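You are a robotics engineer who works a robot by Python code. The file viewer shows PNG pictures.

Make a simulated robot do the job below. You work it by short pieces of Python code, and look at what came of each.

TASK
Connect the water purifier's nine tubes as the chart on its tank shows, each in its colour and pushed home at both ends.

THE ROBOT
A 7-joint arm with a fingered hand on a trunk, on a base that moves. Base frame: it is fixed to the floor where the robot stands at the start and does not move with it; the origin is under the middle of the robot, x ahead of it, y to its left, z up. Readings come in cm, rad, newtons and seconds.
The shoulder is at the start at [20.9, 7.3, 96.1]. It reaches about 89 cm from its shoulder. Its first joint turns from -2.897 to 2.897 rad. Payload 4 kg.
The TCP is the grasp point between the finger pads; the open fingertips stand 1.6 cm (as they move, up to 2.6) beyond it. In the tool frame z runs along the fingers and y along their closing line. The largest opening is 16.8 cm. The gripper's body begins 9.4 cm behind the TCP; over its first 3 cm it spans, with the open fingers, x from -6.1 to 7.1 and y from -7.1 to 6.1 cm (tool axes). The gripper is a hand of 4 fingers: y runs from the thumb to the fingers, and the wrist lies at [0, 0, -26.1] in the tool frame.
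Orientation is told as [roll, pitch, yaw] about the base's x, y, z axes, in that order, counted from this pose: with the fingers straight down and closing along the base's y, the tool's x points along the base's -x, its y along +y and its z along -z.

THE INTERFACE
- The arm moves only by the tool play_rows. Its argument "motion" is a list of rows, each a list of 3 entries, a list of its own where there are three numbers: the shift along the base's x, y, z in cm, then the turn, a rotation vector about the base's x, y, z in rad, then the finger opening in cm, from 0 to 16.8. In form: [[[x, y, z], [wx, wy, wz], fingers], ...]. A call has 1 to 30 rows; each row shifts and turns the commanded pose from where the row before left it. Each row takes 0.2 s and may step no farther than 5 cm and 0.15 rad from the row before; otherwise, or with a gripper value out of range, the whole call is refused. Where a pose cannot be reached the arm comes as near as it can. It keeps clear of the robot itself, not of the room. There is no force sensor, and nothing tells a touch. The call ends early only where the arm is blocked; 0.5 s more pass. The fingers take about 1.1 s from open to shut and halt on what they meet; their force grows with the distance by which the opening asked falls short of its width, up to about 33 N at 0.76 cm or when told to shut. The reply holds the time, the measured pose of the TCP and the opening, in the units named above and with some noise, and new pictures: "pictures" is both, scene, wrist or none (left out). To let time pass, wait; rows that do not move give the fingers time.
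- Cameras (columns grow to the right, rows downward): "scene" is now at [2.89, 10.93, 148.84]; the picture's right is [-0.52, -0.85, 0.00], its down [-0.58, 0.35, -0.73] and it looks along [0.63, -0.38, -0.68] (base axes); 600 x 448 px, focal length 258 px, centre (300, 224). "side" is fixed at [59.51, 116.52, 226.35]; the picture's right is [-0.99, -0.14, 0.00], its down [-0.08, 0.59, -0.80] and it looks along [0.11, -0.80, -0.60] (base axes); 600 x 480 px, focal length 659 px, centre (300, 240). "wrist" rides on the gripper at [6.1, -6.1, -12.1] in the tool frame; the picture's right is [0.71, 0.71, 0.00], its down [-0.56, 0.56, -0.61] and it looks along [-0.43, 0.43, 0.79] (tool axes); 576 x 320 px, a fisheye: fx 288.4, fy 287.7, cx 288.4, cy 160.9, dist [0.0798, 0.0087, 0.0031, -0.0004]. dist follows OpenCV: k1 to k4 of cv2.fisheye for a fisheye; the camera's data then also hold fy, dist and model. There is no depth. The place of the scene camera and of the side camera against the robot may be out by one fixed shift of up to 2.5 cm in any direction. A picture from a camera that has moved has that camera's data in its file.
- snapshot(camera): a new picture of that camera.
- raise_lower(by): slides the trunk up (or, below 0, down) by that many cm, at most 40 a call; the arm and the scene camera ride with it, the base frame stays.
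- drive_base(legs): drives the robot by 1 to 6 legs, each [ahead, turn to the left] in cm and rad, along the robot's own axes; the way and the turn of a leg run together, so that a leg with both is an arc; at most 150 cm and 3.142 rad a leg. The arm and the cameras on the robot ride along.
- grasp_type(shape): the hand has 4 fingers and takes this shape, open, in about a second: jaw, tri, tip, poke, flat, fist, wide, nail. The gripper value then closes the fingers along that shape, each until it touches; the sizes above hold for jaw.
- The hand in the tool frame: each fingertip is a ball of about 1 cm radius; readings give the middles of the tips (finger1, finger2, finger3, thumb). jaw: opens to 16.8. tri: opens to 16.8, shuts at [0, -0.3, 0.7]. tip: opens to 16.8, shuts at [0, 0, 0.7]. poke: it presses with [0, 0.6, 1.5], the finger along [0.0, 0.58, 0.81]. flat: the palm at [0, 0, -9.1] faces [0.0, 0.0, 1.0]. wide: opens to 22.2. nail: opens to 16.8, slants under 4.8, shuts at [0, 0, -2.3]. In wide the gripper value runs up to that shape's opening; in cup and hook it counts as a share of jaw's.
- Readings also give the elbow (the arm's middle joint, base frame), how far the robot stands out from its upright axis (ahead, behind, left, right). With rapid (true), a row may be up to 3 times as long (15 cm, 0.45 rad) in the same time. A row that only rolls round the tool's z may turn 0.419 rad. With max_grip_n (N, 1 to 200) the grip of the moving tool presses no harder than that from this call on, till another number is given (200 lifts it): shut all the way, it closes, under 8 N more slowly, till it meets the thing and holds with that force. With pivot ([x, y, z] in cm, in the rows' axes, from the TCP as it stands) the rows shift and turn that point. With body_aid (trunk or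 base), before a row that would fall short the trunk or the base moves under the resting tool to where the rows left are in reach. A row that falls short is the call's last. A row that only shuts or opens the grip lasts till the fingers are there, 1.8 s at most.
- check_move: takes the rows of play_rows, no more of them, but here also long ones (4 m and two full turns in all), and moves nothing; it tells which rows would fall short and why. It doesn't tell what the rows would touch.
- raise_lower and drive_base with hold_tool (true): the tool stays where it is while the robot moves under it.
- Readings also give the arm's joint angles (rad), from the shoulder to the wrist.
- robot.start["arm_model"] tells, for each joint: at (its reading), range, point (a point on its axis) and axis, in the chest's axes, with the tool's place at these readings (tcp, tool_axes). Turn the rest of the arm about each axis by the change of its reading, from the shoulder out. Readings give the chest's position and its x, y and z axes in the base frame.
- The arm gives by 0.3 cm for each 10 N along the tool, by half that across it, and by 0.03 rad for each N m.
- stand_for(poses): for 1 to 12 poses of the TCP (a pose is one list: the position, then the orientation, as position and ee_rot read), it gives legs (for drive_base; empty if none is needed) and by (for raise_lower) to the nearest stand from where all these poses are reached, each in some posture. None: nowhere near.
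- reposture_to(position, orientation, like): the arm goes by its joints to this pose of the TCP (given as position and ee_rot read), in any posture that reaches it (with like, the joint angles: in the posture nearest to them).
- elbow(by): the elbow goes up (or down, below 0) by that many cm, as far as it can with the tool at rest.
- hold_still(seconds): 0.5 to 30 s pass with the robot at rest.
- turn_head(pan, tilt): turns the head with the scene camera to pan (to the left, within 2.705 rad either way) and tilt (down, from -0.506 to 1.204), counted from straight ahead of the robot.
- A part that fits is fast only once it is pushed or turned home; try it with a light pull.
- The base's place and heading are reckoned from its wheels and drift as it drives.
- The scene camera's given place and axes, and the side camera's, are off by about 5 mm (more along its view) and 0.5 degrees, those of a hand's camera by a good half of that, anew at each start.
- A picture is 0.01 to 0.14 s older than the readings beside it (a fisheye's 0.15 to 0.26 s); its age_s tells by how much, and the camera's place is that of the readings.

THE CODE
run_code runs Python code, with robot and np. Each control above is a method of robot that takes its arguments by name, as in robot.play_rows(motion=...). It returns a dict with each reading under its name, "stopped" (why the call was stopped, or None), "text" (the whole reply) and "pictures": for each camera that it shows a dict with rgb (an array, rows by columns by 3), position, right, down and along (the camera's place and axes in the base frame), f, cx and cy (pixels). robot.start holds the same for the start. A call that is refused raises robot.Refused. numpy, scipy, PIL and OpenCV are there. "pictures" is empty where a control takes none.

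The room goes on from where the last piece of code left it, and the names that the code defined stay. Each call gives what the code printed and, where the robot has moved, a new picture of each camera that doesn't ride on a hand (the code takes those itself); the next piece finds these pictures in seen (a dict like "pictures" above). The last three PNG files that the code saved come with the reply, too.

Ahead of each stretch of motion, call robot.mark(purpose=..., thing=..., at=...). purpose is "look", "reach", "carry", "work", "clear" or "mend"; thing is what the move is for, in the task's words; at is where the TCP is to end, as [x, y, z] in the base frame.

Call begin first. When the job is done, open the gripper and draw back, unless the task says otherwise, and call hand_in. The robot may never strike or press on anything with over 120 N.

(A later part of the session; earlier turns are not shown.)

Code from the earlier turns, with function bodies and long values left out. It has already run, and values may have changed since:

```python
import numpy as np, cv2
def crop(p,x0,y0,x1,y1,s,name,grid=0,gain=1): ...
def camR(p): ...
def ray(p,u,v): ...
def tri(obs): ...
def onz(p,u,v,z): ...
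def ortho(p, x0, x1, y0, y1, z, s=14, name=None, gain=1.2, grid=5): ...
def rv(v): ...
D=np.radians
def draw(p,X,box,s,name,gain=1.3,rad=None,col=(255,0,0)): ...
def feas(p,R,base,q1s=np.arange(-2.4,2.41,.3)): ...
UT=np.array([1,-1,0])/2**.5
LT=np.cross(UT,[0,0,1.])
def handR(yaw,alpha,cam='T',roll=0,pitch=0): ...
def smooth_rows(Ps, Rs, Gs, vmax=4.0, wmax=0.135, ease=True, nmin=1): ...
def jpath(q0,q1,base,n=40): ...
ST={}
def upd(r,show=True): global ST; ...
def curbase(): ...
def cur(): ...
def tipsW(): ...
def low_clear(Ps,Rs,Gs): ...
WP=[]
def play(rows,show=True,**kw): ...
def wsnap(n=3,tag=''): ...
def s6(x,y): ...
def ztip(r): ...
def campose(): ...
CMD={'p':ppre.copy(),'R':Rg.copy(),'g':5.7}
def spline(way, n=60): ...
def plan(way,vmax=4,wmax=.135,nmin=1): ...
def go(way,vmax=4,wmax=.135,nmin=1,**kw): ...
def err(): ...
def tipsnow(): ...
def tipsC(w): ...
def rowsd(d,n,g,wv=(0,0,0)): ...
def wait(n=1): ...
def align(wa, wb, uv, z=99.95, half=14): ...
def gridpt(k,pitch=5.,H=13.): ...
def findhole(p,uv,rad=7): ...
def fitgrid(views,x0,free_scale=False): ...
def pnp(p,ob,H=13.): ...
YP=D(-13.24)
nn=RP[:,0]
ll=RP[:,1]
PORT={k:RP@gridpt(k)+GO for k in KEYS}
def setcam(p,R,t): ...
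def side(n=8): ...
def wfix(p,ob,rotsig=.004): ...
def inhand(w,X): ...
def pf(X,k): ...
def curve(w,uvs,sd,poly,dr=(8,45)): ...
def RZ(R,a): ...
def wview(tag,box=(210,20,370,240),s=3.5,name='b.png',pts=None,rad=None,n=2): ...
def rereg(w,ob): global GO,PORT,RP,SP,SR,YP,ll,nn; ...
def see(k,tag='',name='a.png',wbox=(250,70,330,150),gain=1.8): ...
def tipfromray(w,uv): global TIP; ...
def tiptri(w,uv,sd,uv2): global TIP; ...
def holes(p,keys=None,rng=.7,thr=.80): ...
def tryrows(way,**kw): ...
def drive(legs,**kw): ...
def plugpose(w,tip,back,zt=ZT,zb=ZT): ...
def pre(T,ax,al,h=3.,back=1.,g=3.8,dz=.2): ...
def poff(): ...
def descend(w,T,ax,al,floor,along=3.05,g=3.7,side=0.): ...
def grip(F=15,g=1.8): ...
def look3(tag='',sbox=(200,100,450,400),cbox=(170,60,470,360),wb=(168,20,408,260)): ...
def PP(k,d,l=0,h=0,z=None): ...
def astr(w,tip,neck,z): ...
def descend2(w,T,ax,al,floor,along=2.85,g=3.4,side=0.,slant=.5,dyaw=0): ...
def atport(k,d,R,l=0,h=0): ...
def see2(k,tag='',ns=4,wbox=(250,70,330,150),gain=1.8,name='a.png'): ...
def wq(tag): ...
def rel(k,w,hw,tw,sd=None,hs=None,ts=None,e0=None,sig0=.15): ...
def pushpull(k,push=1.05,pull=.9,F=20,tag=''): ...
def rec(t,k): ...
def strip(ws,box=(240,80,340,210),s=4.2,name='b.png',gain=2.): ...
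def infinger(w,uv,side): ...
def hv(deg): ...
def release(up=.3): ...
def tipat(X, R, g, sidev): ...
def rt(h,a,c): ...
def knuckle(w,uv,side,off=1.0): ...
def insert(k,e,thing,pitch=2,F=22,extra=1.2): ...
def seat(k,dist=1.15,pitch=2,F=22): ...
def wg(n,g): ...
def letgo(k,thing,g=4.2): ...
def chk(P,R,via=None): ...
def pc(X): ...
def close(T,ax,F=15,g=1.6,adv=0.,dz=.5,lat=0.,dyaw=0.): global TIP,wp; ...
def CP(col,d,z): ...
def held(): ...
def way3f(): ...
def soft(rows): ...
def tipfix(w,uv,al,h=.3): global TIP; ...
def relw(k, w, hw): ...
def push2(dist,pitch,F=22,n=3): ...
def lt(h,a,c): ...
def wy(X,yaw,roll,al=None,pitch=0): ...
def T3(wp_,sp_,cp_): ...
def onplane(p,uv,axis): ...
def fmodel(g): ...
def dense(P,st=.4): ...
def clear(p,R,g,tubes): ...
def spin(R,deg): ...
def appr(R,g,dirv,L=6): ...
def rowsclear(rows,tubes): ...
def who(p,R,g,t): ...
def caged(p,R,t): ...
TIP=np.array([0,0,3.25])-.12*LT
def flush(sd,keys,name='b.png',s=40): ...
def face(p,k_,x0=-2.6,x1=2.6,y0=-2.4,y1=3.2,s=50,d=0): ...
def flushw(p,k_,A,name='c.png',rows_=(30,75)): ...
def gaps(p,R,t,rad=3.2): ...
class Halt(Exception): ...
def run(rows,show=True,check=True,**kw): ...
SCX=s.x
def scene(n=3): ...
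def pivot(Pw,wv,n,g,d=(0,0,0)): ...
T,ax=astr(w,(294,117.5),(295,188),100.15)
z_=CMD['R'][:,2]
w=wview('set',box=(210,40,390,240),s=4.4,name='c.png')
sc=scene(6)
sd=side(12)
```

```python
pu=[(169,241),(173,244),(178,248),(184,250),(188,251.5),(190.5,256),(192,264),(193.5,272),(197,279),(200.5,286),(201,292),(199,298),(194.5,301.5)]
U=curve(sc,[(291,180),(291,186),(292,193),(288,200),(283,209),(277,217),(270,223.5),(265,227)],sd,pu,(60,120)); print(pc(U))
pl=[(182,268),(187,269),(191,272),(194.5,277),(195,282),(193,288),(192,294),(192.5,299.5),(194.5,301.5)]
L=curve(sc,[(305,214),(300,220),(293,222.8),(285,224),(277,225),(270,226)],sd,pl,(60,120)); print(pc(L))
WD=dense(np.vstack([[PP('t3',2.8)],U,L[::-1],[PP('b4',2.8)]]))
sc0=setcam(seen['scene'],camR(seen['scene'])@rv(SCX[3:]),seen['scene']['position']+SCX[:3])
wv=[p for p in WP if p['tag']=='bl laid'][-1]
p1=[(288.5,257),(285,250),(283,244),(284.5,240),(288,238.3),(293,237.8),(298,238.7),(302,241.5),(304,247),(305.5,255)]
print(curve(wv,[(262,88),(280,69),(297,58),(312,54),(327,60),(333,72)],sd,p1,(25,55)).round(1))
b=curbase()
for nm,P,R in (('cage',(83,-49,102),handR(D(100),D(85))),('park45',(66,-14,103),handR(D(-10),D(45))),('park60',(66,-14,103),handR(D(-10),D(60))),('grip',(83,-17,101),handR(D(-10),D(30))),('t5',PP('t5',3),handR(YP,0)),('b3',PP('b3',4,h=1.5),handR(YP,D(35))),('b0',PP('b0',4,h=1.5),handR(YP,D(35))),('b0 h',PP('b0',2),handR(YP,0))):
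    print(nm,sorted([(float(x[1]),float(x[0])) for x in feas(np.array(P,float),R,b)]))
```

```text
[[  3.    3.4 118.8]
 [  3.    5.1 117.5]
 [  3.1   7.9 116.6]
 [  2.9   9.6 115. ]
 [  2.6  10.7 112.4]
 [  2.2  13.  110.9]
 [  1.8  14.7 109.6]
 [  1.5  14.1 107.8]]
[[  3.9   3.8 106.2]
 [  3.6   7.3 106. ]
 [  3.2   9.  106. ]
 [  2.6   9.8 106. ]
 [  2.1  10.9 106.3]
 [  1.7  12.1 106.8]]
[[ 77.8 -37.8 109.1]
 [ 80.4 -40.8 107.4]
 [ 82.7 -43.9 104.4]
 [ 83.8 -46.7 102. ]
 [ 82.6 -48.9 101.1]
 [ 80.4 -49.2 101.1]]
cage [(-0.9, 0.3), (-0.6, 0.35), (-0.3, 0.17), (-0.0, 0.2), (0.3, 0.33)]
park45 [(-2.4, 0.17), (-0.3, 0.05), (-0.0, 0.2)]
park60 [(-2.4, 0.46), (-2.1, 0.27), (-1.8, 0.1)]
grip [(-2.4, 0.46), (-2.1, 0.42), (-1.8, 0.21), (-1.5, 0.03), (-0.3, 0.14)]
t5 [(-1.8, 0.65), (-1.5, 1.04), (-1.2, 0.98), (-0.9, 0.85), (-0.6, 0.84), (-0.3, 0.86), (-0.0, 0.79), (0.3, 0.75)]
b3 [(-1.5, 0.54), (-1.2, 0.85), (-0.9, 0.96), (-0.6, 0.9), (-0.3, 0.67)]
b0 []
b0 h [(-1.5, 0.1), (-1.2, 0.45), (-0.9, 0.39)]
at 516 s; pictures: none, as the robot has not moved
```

```python
qs=np.arange(-2.1,.61,.3)
def fs(P,R): return ' '.join('%.1f:%.2f'%(x[1],x[0]) for x in sorted(feas(np.array(P,float),R,b,qs),key=lambda t:t[1]) if x[0]>.1)
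for y in (-55,-45,-35,-25,-15,-5):
    for yw in (-10,15):
        print(y,yw,'grip',fs((84,y,101.3),handR(D(yw),D(30))),'| park',fs((84-18*np.cos(D(yw)),y-18*np.sin(D(yw)),103),handR(D(yw),D(55))),'| vert',fs((84-18*np.cos(D(yw)),y-18*np.sin(D(yw)),103),handR(D(yw),D(80))))
```

```text
-55 -10 grip -1.8:0.12 -1.5:0.37 -1.2:0.63 -0.9:0.62 -0.6:0.40 -0.3:0.25 0.0:0.20 0.3:0.24 0.6:0.38 | park -1.5:0.16 -1.2:0.39 -0.9:0.47 -0.6:0.27 -0.3:0.11 0.6:0.12 | vert -1.5:0.41 -1.2:0.71 -0.9:0.80 -0.6:0.60 -0.3:0.47 0.0:0.43 0.3:0.47 0.6:0.60
-55 15 grip -0.9:0.23 -0.6:0.31 -0.3:0.38 0.0:0.46 0.3:0.54 0.6:0.64 | park -0.6:0.33 -0.3:0.45 0.0:0.54 0.3:0.46 0.6:0.49 | vert -0.9:0.71 -0.6:0.81 -0.3:0.82 0.0:0.72 0.3:0.72 0.6:0.82
-45 -10 grip -1.8:0.26 -1.5:0.50 -1.2:0.45 -0.9:0.24 0.3:0.12 0.6:0.30 | park -1.5:0.26 -1.2:0.28 | vert -1.8:0.32 -1.5:0.58 -1.2:0.65 -0.9:0.46 -0.6:0.32 -0.3:0.25 0.0:0.27 0.3:0.37 0.6:0.53
-45 15 grip -1.5:0.31 -1.2:0.34 -0.9:0.38 -0.6:0.42 -0.3:0.27 0.0:0.22 0.3:0.27 0.6:0.41 | park -1.2:0.35 -0.9:0.45 -0.6:0.46 -0.3:0.28 0.0:0.17 0.3:0.15 0.6:0.22 | vert -1.5:0.39 -1.2:0.69 -0.9:0.80 -0.6:0.61 -0.3:0.48 0.0:0.44 0.3:0.49 0.6:0.62
-35 -10 grip -2.1:0.22 -1.8:0.45 -1.5:0.35 -1.2:0.14 0.3:0.17 0.6:0.38 | park -1.8:0.25 -1.5:0.14 0.6:0.17 | vert -2.1:0.27 -1.8:0.52 -1.5:0.56 -1.2:0.38 -0.9:0.24 -0.6:0.17 -0.3:0.17 0.0:0.26 0.3:0.40 0.6:0.59
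-35 15 grip -1.8:0.23 -1.5:0.46 -1.2:0.46 -0.9:0.26 0.3:0.14 0.6:0.32 | park -1.5:0.19 -1.2:0.41 -0.9:0.26 | vert -1.8:0.30 -1.5:0.57 -1.2:0.66 -0.9:0.46 -0.6:0.33 -0.3:0.26 0.0:0.28 0.3:0.38 0.6:0.55
-25 -10 grip -2.1:0.49 -1.8:0.34 -1.5:0.13 0.6:0.38 | park -2.1:0.26 | vert -2.1:0.52 -1.8:0.56 -1.5:0.38 -1.2:0.24 -0.9:0.16 -0.6:0.16 -0.3:0.24 0.0:0.39 0.3:0.58 0.6:0.47
-25 15 grip -2.1:0.18 -1.8:0.41 -1.5:0.38 -1.2:0.16 0.3:0.18 0.6:0.39 | park -1.8:0.12 -1.5:0.30 -1.2:0.11 0.6:0.12 | vert -2.1:0.25 -1.8:0.51 -1.5:0.57 -1.2:0.39 -0.9:0.25 -0.6:0.18 -0.3:0.19 0.0:0.27 0.3:0.42 0.6:0.61
-15 -10 grip -2.1:0.46 -1.8:0.25 0.6:0.19 | park -2.1:0.18 | vert -2.1:0.68 -1.8:0.48 -1.5:0.33 -1.2:0.24 -0.9:0.23 0.6:0.26
-15 15 grip -2.1:0.42 -1.8:0.37 -1.5:0.16 0.0:0.17 0.3:0.37 0.6:0.45 | park -2.1:0.18 -1.8:0.20 0.3:0.14 0.6:0.31 | vert -2.1:0.50 -1.8:0.58 -1.5:0.39 -1.2:0.25 -0.9:0.17 -0.6:0.18 -0.3:0.26 0.0:0.40 0.3:0.59 0.6:0.50
-5 -10 grip -2.1:0.50 -1.8:0.31 -0.9:0.23 -0.6:0.40 0.3:0.29 | park -2.1:0.25 -1.8:0.12 -0.9:0.21 -0.6:0.40 | vert -2.1:0.71 -1.8:0.53 -1.5:0.42 -1.2:0.39 0.3:0.34
-5 15 grip -2.1:0.48 -1.8:0.27 -0.3:0.24 0.0:0.46 0.3:0.48 0.6:0.24 | park -2.1:0.22 0.0:0.25 0.3:0.27 | vert -2.1:0.70 -1.8:0.50 -1.5:0.34 -1.2:0.26 -0.9:0.25 -0.6:0.32 -0.3:0.47 0.0:0.66 0.3:0.55 0.6:0.29
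at 516 s; pictures: none, as the robot has not moved
```

```python
Rh=handR(YP,D(18)); zc=107.3
way=[(np.array([72,-28,113.]),handR(D(0),D(60)),1),(np.array([88,-6,113.]),handR(D(-5),D(32)),.3),(CP(0.1,17,109),Rh,.3),(CP(0.3,10.3,zc),Rh,.3)]
rows=soft(plan(way,vmax=4.5)); print(len(rows),rowsclear(rows,{'wd':WD}),robot.check_move(motion=rows)['text'][:200])
robot.mark(purpose='mend',thing='installed white tube, bend it clear of the next ports',at=list(CP(4.4,10.5,zc)))
run(rows,show=False)
r=go([(CP(2.3,11.5,zc),Rh,.3),(CP(4.4,10.5,zc+.5),Rh,.3)],vmax=2.4,show=False); w1=wq('swept'); s1=side(3); c1=scene(1)
crop(s1,140,200,280,320,6,'a.png',10,1.3); crop(c1,235,160,375,260,6,'b.png',10,1.3); crop(w1,88,0,488,320,2.4,'c.png',20,1.4)
```

```text
16 {'wd': 2.2, 'tab': 5.4, 'face': 8.4} every row is in reach
fingertips at the last pose, as now bent (base frame): [[107.5, -6.9, 108.8], [106.5, -6.7, 105.3], [107.3, -3.1, 105.3], [108.5, -3.3, 108.9]]
at 524 s; pictures: scene, side, a.png, b.png, c.png
```

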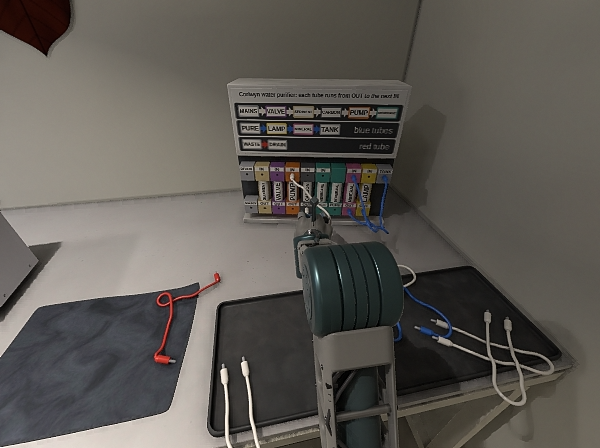

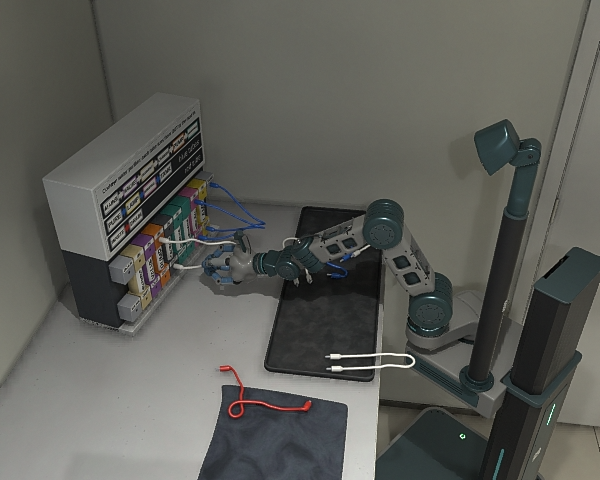

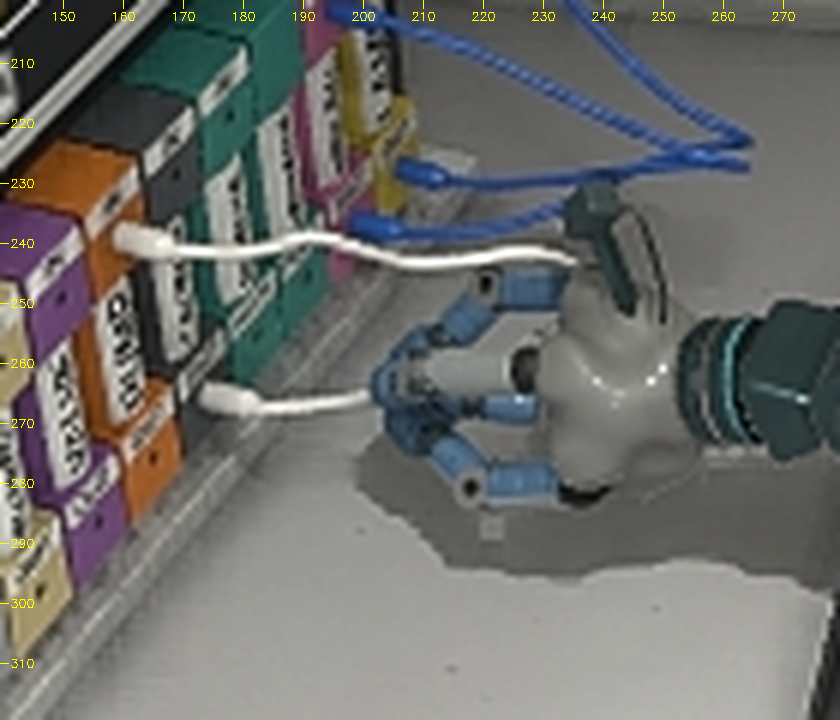

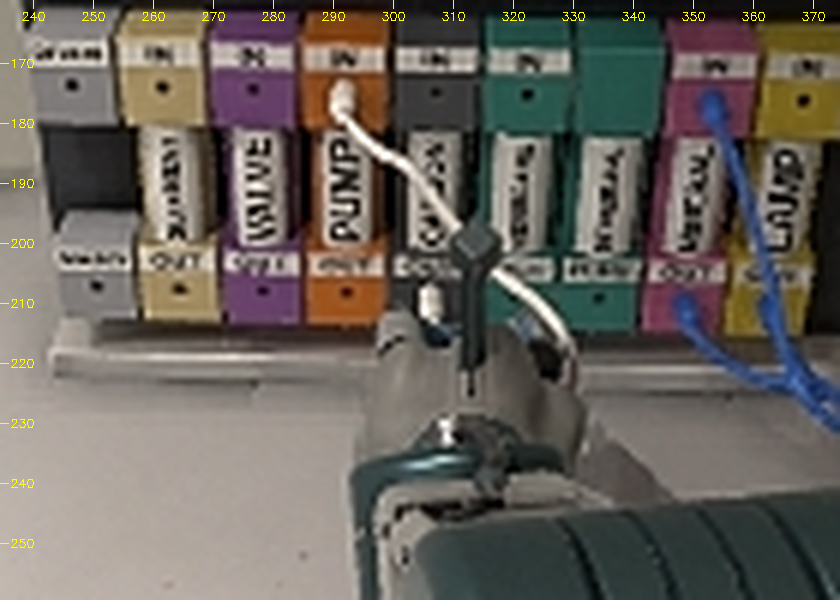

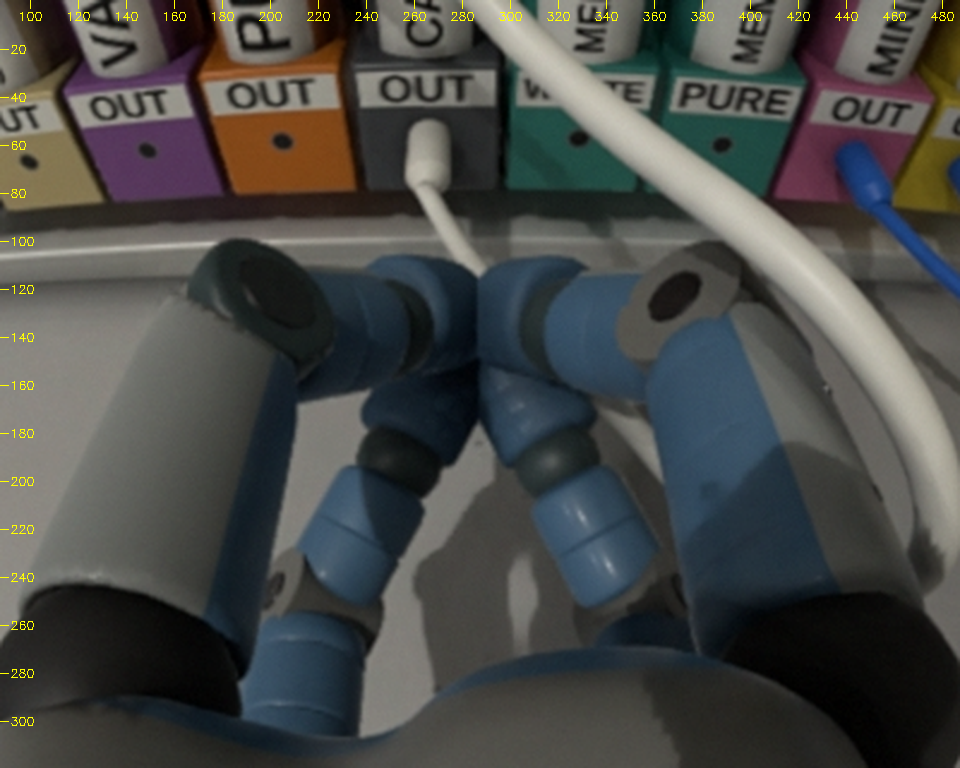

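```python
for uv,z in (((300,115.5),99.1),((300,101),100.3),((300,90),100.3),((180,116),99.1)): print(uv,pc(onz(w1,*uv,z)))
o_,d_=ray(w1,330,79); t_=((PORT['b5']-o_)@nn)/(d_@nn); print('cap bottom',(o_+t_*d_).round(1))
B=onz(w1,300,115.5,99.1); o_,d_=ray(w1,300,101); t_=((B-o_)@nn)/(d_@nn); print('edge',pc(o_+t_*d_))
robot.mark(purpose='clear',thing='installed white tube',at=list(CP(2,17,109)))
r=go([(CP(3.2,12,zc+.3),Rh,.3),(CP(2.0,17,109),Rh,.3)],vmax=2.6,show=False); w=wq('eased'); sd=side(6); sc=scene(2)
crop(sd,140,200,280,320,6,'a.png',10,1.3); crop(sc,235,160,375,260,6,'b.png',10,1.3); crop(w,88,0,488,320,2.4,'c.png',20,1.4)
```

```text
(300, 115.5) [[ 4.7 -0.  99.1]]
(300, 101) [[  4.7  -0.8 100.3]]
(300, 90) [[  4.7  -2.4 100.3]]
(180, 116) [[ 2.3 -0.2 99.1]]
cap bottom [111.2 -30.7 103.8]
edge [[  4.7  -0.  101.1]]
at 525 s; pictures: scene, side, a.png, b.png, c.png
```

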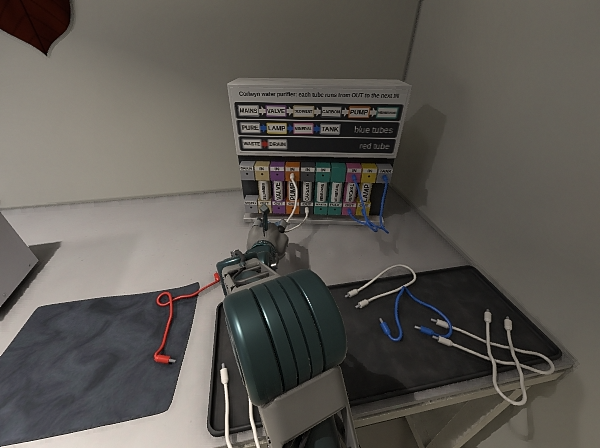

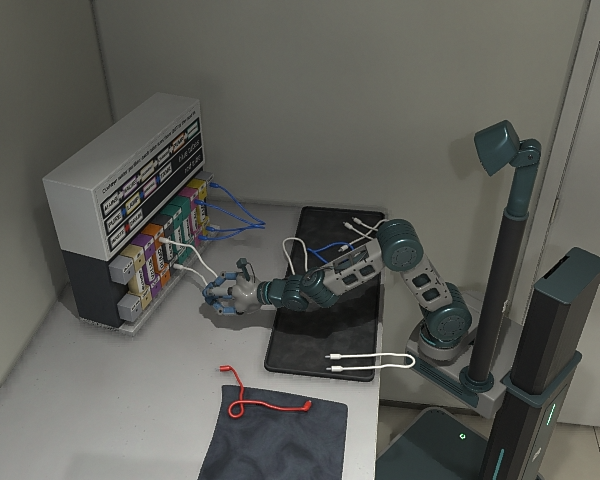

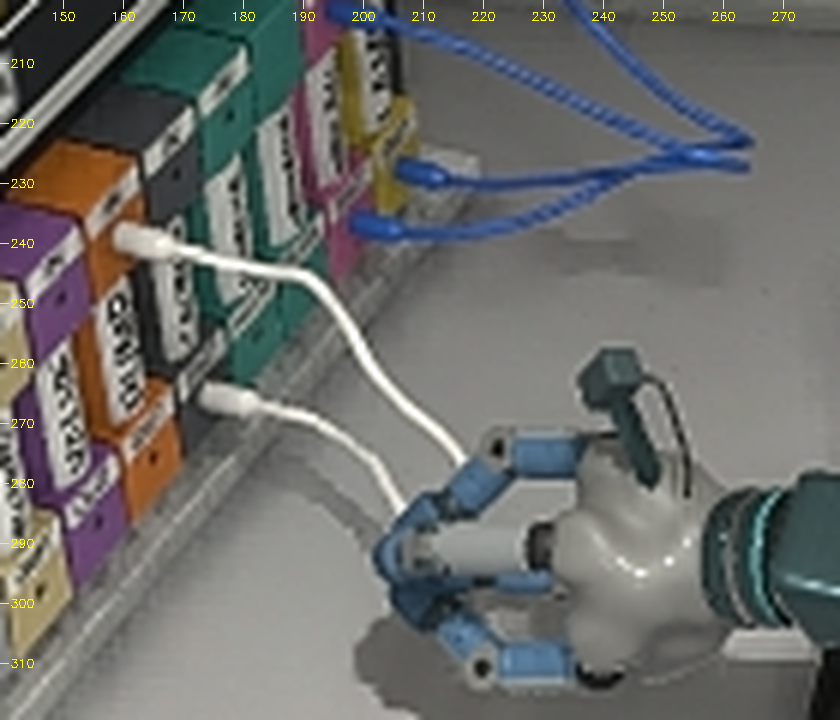

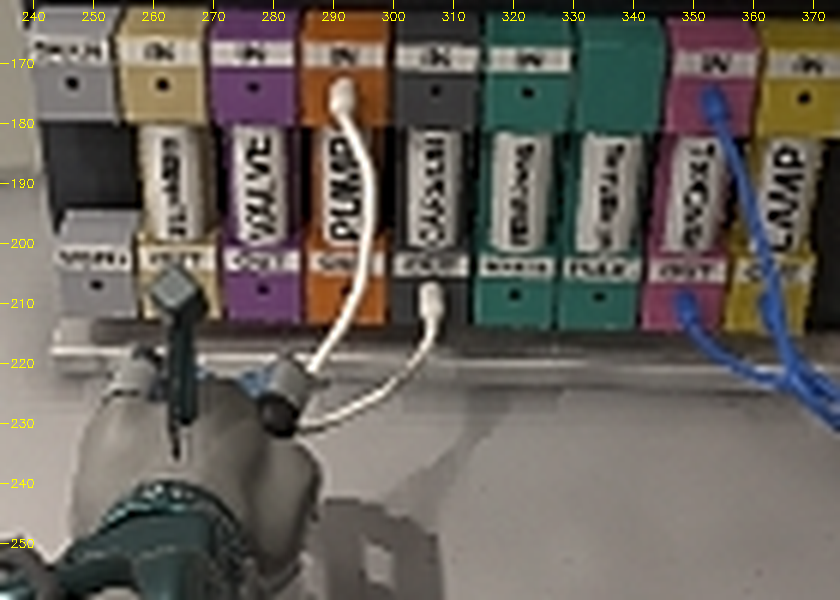

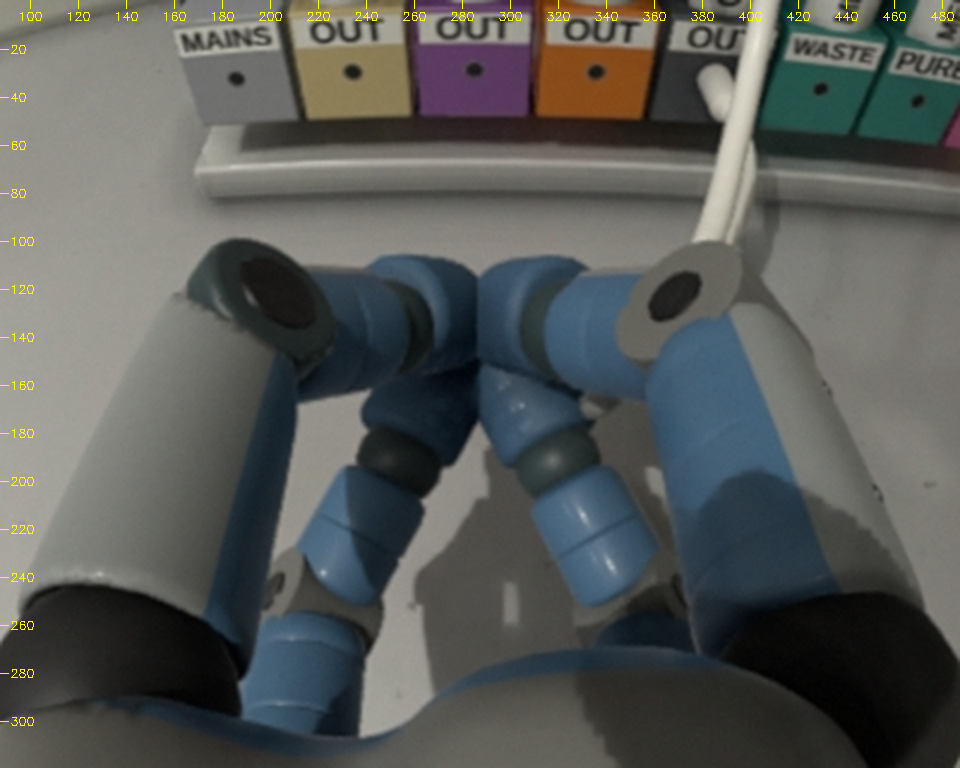

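```python
for s_,c_ in (((264.5,223),(386,231)),((264,227),(377,228))): X,e=tri([(sd,*s_),(sc,*c_)]); print(X.round(1),pc(X),e)
BLU=np.vstack([dense([PP('t7',2.8),CP(7.6,20,111),CP(7.8,21.5,109),PP('b8',2.8)]),dense([PP('t9',2.8),CP(8.3,21,110),CP(7.9,17,108),PP('b7',2.8)])])
Rc=handR(D(135),D(90)); pcage=np.array([84.9,-46,101.2])
way=[(CP(2,24,111),handR(YP,D(24)),.8),(np.array([82,-24,119.]),handR(D(20),D(58)),2),(np.array([80,-42,117.]),handR(D(85),D(85)),3),(pcage+[-.7,-.3,5.5],Rc,3.4)]
rows=soft(plan(way,vmax=4.5,wmax=.145)); print(len(rows),rowsclear(rows,{'blu':BLU}),robot.check_move(motion=rows[:30])['text'][:300])
```

```text
[ 89.2 -43.1 110.5] [[  8.6  18.5 110.5]] [0.08, 0.08]
[ 88.8 -39.7 112. ] [[  8.   19.6 112. ]] [0.45, 0.45]
24 {'blu': 1.5, 'tab': 5.9, 'face': 15.9} would fall short: row 11, 12, 13, 14, 15, 16, 17, 18, 19, 21 (row 11: joint 5 at its end (1 is at the shoulder); short by 0.5 cm and 0.035 rad; another posture of the arm reaches the last pose; with body_aid the robot looks for a place from which the rows are in reach)
fingertips at the last pose, a
at 525 s; pictures: scene, side
```

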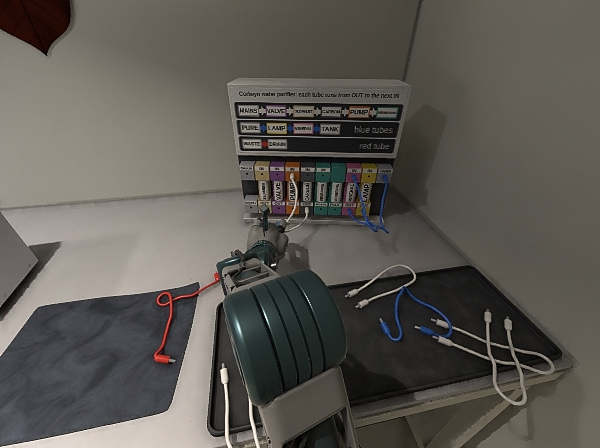

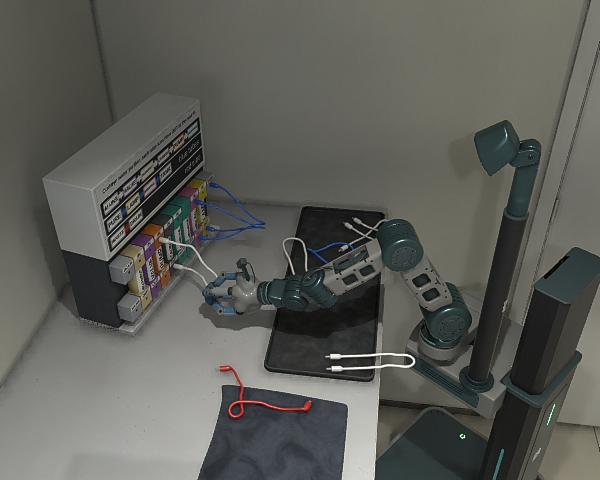

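```python
BLU=np.vstack([dense([PP('t7',2.8),CP(8,19.6,112),CP(7.9,20.5,109),PP('b8',2.8)]),dense([PP('t9',2.8),CP(8.7,17,112),CP(8.6,19,110),CP(7.9,17,108),PP('b7',2.8)])])
def hs(yw,al,sp): return spin(handR(D(yw),D(al)),sp)
Rc=hs(-15,81,-150); print((Rc@UT).round(2),(Rc@np.array([0,-1,0.])).round(2))
for mid in ((80,-24,114),(78,-24,113)):
  for a1,a2 in ((45,68),(40,62)):
    way=[(CP(2,24,110),hs(-14,24,-10),.8),(np.array(mid,float),hs(-14,a1,-60),2),(np.array([79,-41,110.]),hs(-15,a2,-120),3),(pcage+[-1,-.3,5.],Rc,3.4)]
    rows=soft(plan(way,vmax=4.5,wmax=.145)); t=robot.check_move(motion=rows[:30])['text']; print(len(rows),rowsclear(rows,{'blu':BLU}),t[:160])
    if t.startswith('every'): break
  else: continue
  break
robot.mark(purpose='reach',thing='white tube on the rim, by its bend',at=list(pcage))
run(rows,show=False); w=wview('w1 above',box=(168,20,408,260),s=3.8,name='c.png'); print(ST['joint angles']); ortho(w,74,92,-55,-35,101.1,s=40,name='b.png',gain=1.4,grid=1)
```

```text
[-0.7   0.7  -0.14] [-0.99 -0.   -0.15]
22 {'blu': 1.3, 'tab': 5.0, 'face': 16.2} every row is in reach
fingertips at the last pose, as now bent (base frame): [[83.9, -45.7, 105.6], [84.9, -46.6, 105.8], [83.9, -47.5, 105.7], [82.9, -46.6, 10
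[-0.588, 0.464, 0.367, 1.374, -0.136, 1.251, -0.386]
at 530 s; pictures: scene, side, c.png, b.png
```

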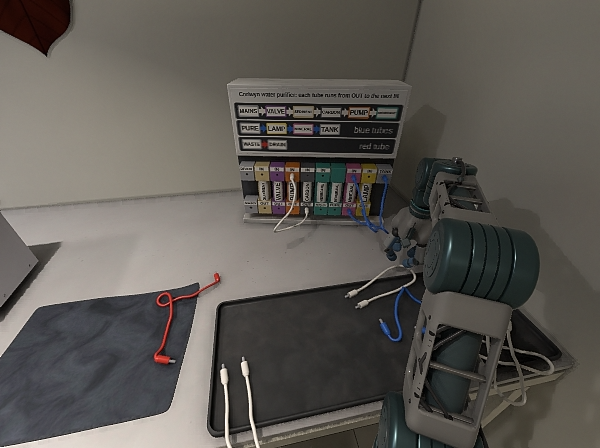

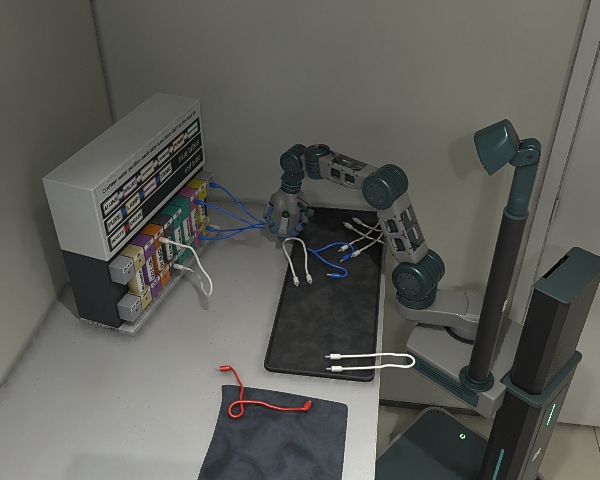

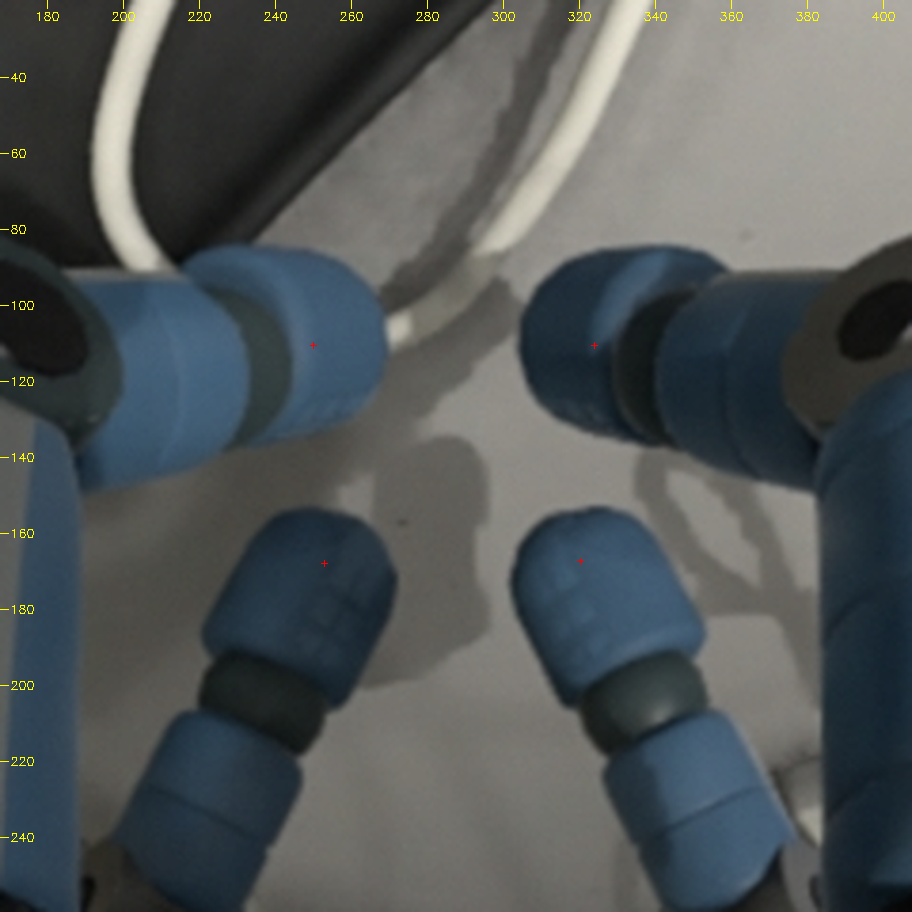

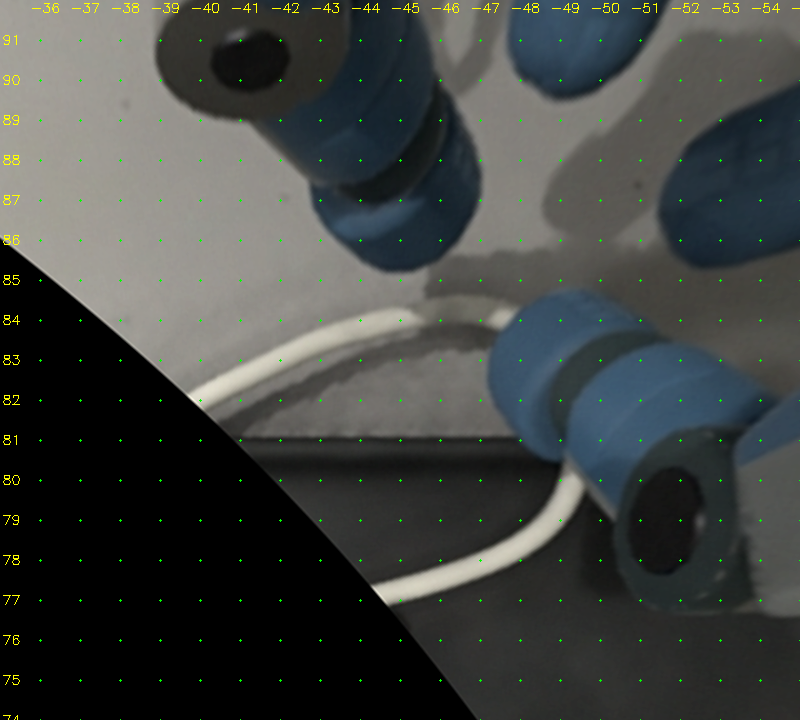

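```python
import inspect
print(cur())
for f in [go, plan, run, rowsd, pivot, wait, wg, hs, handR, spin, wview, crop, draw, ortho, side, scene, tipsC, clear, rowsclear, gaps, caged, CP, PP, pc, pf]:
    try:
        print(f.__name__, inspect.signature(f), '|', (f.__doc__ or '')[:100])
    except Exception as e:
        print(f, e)
```

```text
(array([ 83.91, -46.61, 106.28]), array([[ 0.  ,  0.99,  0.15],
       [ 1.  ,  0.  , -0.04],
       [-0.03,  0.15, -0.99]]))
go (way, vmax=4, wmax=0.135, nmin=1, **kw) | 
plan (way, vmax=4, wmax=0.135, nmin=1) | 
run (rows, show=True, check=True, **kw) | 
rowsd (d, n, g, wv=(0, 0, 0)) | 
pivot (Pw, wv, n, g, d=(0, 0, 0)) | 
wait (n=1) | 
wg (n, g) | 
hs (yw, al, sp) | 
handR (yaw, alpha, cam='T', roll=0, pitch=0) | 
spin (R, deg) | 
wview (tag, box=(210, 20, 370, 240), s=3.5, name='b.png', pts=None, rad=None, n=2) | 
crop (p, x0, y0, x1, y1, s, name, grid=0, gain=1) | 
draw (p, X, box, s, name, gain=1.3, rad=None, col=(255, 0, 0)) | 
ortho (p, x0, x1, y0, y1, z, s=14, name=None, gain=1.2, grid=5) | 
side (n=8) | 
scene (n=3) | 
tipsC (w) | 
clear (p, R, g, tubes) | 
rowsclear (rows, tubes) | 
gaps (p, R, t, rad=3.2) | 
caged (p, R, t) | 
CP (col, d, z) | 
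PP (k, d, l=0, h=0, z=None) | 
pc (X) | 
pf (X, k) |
at 530 s; pictures: none, as the robot has not moved
```

```python
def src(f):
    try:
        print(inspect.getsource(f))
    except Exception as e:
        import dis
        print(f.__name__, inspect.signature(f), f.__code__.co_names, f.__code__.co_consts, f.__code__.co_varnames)
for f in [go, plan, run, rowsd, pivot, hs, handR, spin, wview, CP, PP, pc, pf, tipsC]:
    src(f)
print(nn, ll, YP)
for k in PORT: print(k, np.round(PORT[k],2), end='; ')
```

```text
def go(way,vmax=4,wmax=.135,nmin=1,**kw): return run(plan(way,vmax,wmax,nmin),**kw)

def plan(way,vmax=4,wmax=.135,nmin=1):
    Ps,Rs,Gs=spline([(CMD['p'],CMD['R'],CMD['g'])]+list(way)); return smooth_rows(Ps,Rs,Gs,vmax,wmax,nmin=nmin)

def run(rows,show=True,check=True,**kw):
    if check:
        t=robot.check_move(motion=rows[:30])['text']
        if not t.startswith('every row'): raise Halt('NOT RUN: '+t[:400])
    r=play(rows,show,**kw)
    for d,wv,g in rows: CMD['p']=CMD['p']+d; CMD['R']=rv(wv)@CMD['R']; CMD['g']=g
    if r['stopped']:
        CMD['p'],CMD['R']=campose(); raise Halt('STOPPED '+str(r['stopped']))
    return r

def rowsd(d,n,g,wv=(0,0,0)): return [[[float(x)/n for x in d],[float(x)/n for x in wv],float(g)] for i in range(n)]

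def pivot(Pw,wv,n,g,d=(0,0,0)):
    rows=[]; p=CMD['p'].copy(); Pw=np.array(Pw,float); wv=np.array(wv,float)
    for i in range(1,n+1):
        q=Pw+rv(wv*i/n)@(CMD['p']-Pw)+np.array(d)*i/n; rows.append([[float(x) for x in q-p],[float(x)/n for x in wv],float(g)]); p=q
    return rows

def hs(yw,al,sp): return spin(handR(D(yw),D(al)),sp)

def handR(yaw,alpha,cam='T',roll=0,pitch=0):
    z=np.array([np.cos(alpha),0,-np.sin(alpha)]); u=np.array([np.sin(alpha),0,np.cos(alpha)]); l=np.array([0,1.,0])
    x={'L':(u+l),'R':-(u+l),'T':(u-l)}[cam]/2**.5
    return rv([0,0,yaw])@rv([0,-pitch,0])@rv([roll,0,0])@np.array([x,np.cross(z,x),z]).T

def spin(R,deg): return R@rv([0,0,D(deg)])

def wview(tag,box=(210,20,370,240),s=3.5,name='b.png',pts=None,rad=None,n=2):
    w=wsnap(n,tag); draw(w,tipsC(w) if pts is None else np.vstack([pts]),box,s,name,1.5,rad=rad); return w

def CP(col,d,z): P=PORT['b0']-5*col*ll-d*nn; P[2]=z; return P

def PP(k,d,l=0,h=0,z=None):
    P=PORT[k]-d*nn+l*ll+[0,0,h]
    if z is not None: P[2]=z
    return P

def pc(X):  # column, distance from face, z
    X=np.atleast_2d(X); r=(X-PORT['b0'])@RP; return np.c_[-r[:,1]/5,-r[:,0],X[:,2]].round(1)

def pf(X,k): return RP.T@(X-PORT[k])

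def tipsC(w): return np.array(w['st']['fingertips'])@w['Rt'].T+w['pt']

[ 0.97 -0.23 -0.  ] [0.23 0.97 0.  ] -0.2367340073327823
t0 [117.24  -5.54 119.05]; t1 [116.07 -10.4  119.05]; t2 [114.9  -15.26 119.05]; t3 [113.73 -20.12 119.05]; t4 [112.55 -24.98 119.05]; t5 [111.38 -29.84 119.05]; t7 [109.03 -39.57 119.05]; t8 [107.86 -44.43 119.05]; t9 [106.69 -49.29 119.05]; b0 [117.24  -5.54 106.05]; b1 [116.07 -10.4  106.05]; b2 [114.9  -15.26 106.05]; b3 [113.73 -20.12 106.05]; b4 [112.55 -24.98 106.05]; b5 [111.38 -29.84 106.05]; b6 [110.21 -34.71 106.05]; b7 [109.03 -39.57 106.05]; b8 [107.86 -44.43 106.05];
at 530 s; pictures: none, as the robot has not moved
```

```python
sc=scene(3)
crop(sc,150,60,450,330,3.2,'a.png',gain=1.3)
w=wview('w1',box=(0,0,576,320),s=1.8,name='b.png')
sd=side(8)
crop(sd,170,130,400,330,4,'c.png',gain=1.3)
```

```text
at 530 s; pictures: a.png, b.png, c.png
```

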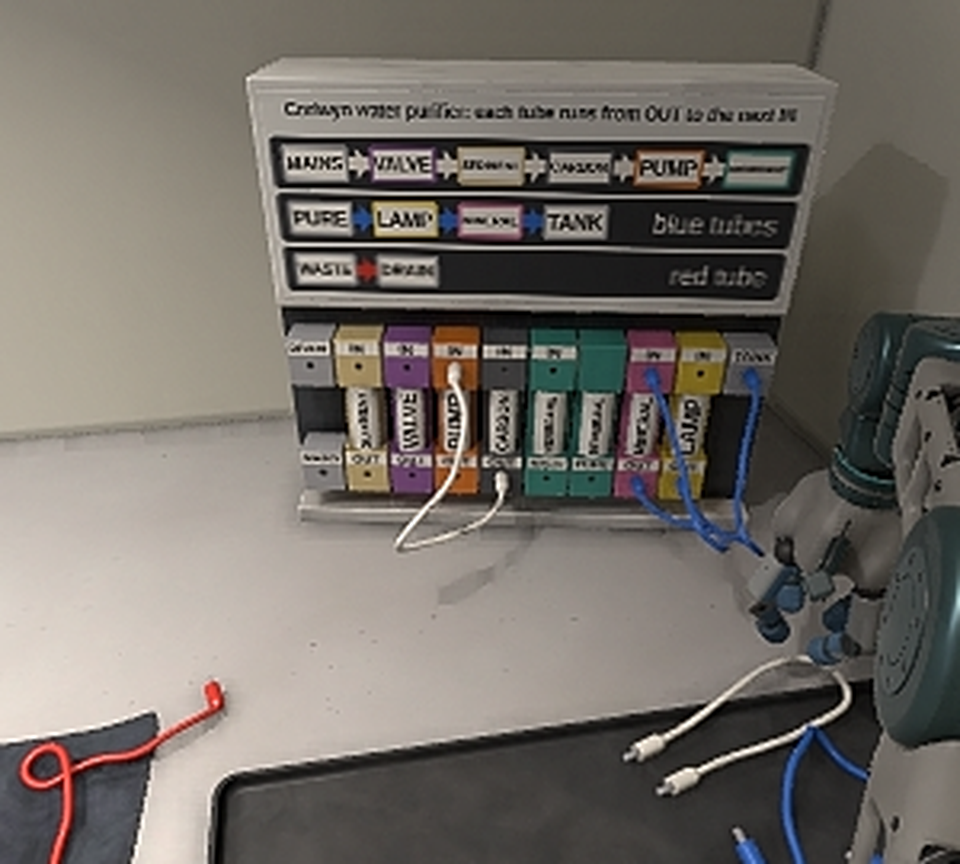

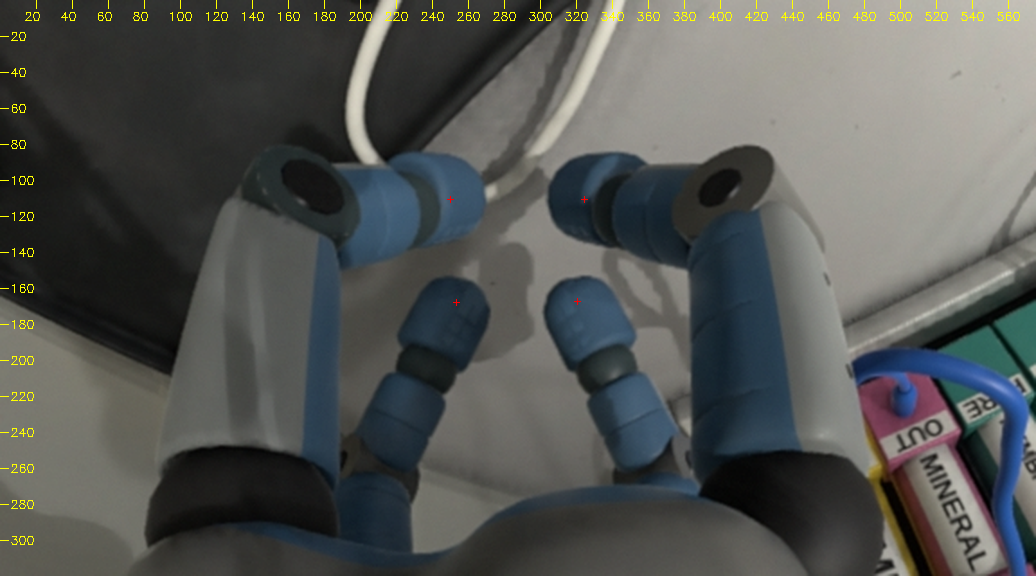

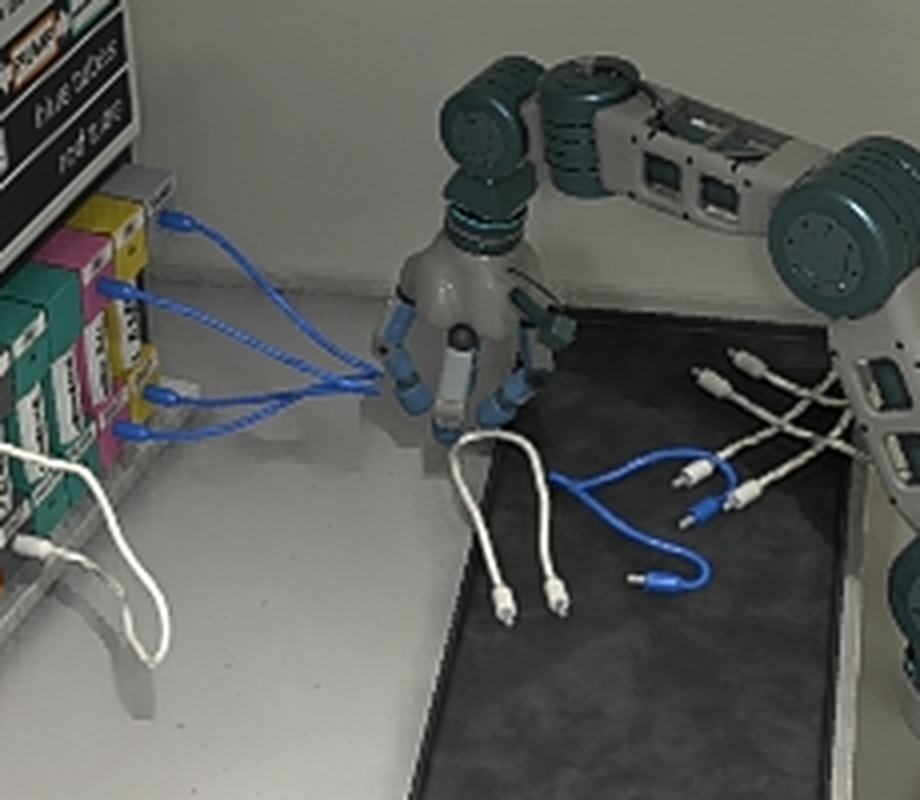

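```python
print(pcage)
rows=plan([(pcage+[0,0,1.2],Rc,3.4)],vmax=2)
print(len(rows),rowsclear(rows,{'blu':BLU}))
robot.mark(purpose='reach',thing='white tube (its bend)',at=[float(x) for x in pcage])
r=run(rows)
w=wview('w1',box=(150,0,430,230),s=3.5,name='b.png')
print(tipsC(w).round(1))
sd=side(8)
crop(sd,240,200,340,300,8,'c.png',gain=1.3)
```

```text
[ 84.9 -46.  101.2]
2 {'blu': 1.0, 'tab': 1.2, 'face': 16.0}
t 531.0 p [84.96, -46.15, 102.43] e [0.15, -0.037, -1.578] g 3.29 q [-0.607, 0.464, 0.415, 1.438, -0.096, 1.138, -0.407] chest [21.99, -21.44, 110.05]  
[[ 85.  -43.7 101.5]
 [ 87.6 -46.2 102. ]
 [ 84.8 -48.9 101.8]
 [ 82.4 -46.3 101.3]]
at 531 s; pictures: scene, side, b.png, c.png
```

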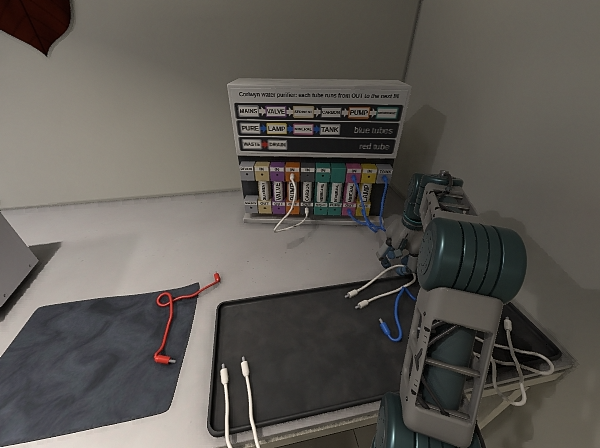

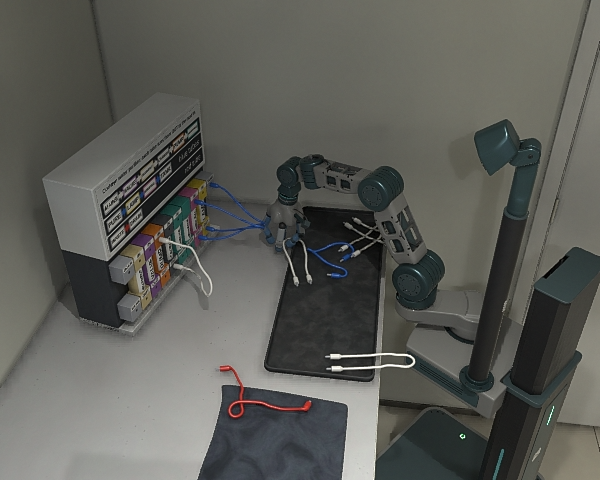

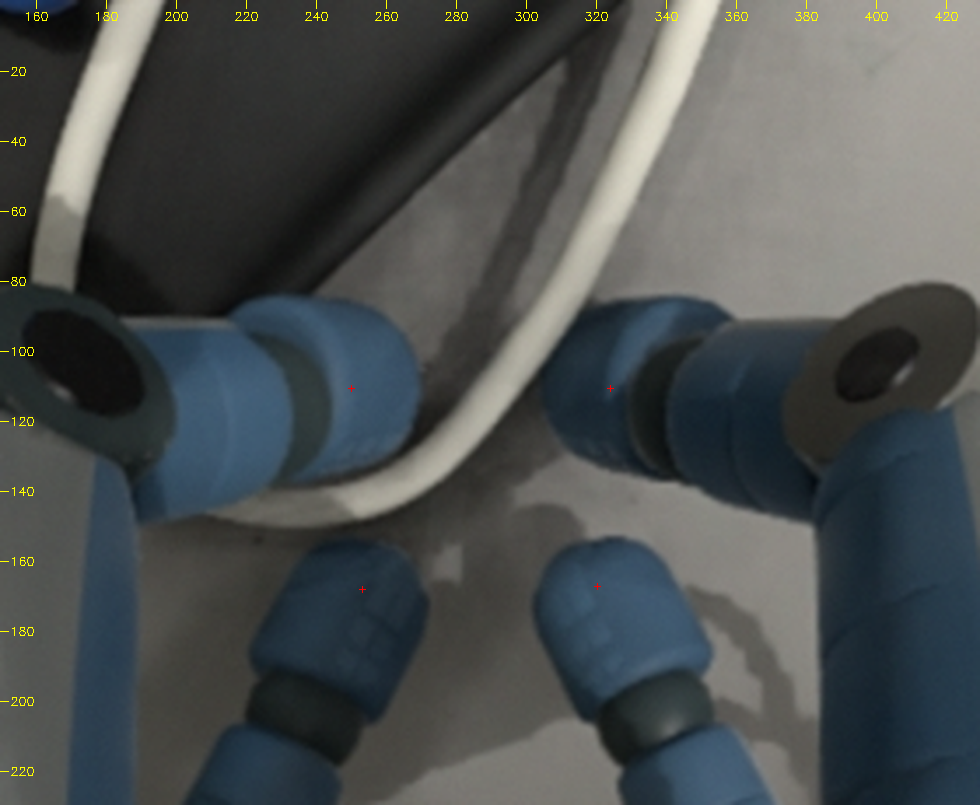

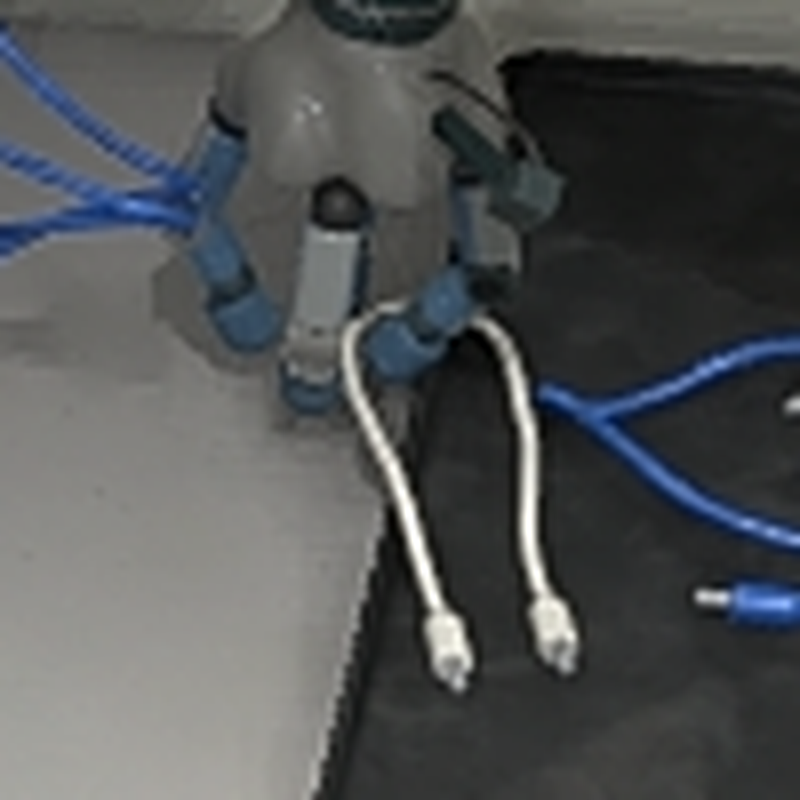

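```python
r=run(rowsd([0,0,-1.0],1,3.4)+rowsd([-.4,0,0],1,2.2)+rowsd([-.4,0,0],1,1.1)+rowsd([-.3,0,0],1,0)+rowsd([0,0,0],1,0),max_grip_n=10)
w=wview('w1',box=(150,0,430,230),s=3.5,name='b.png')
print(tipsC(w).round(1))
```

```text
t 532.4 p [83.81, -46.21, 101.45] e [0.152, -0.038, -1.573] g 0.7 q [-0.66, 0.548, 0.403, 1.491, -0.096, 1.096, -0.44] chest [22.01, -21.45, 110.08]  
[[ 84.  -44.6 100.5]
 [ 84.7 -46.4 100.8]
 [ 84.  -48.1 100.6]
 [ 82.7 -46.4 100.5]]
at 532 s; pictures: scene, side, b.png
```

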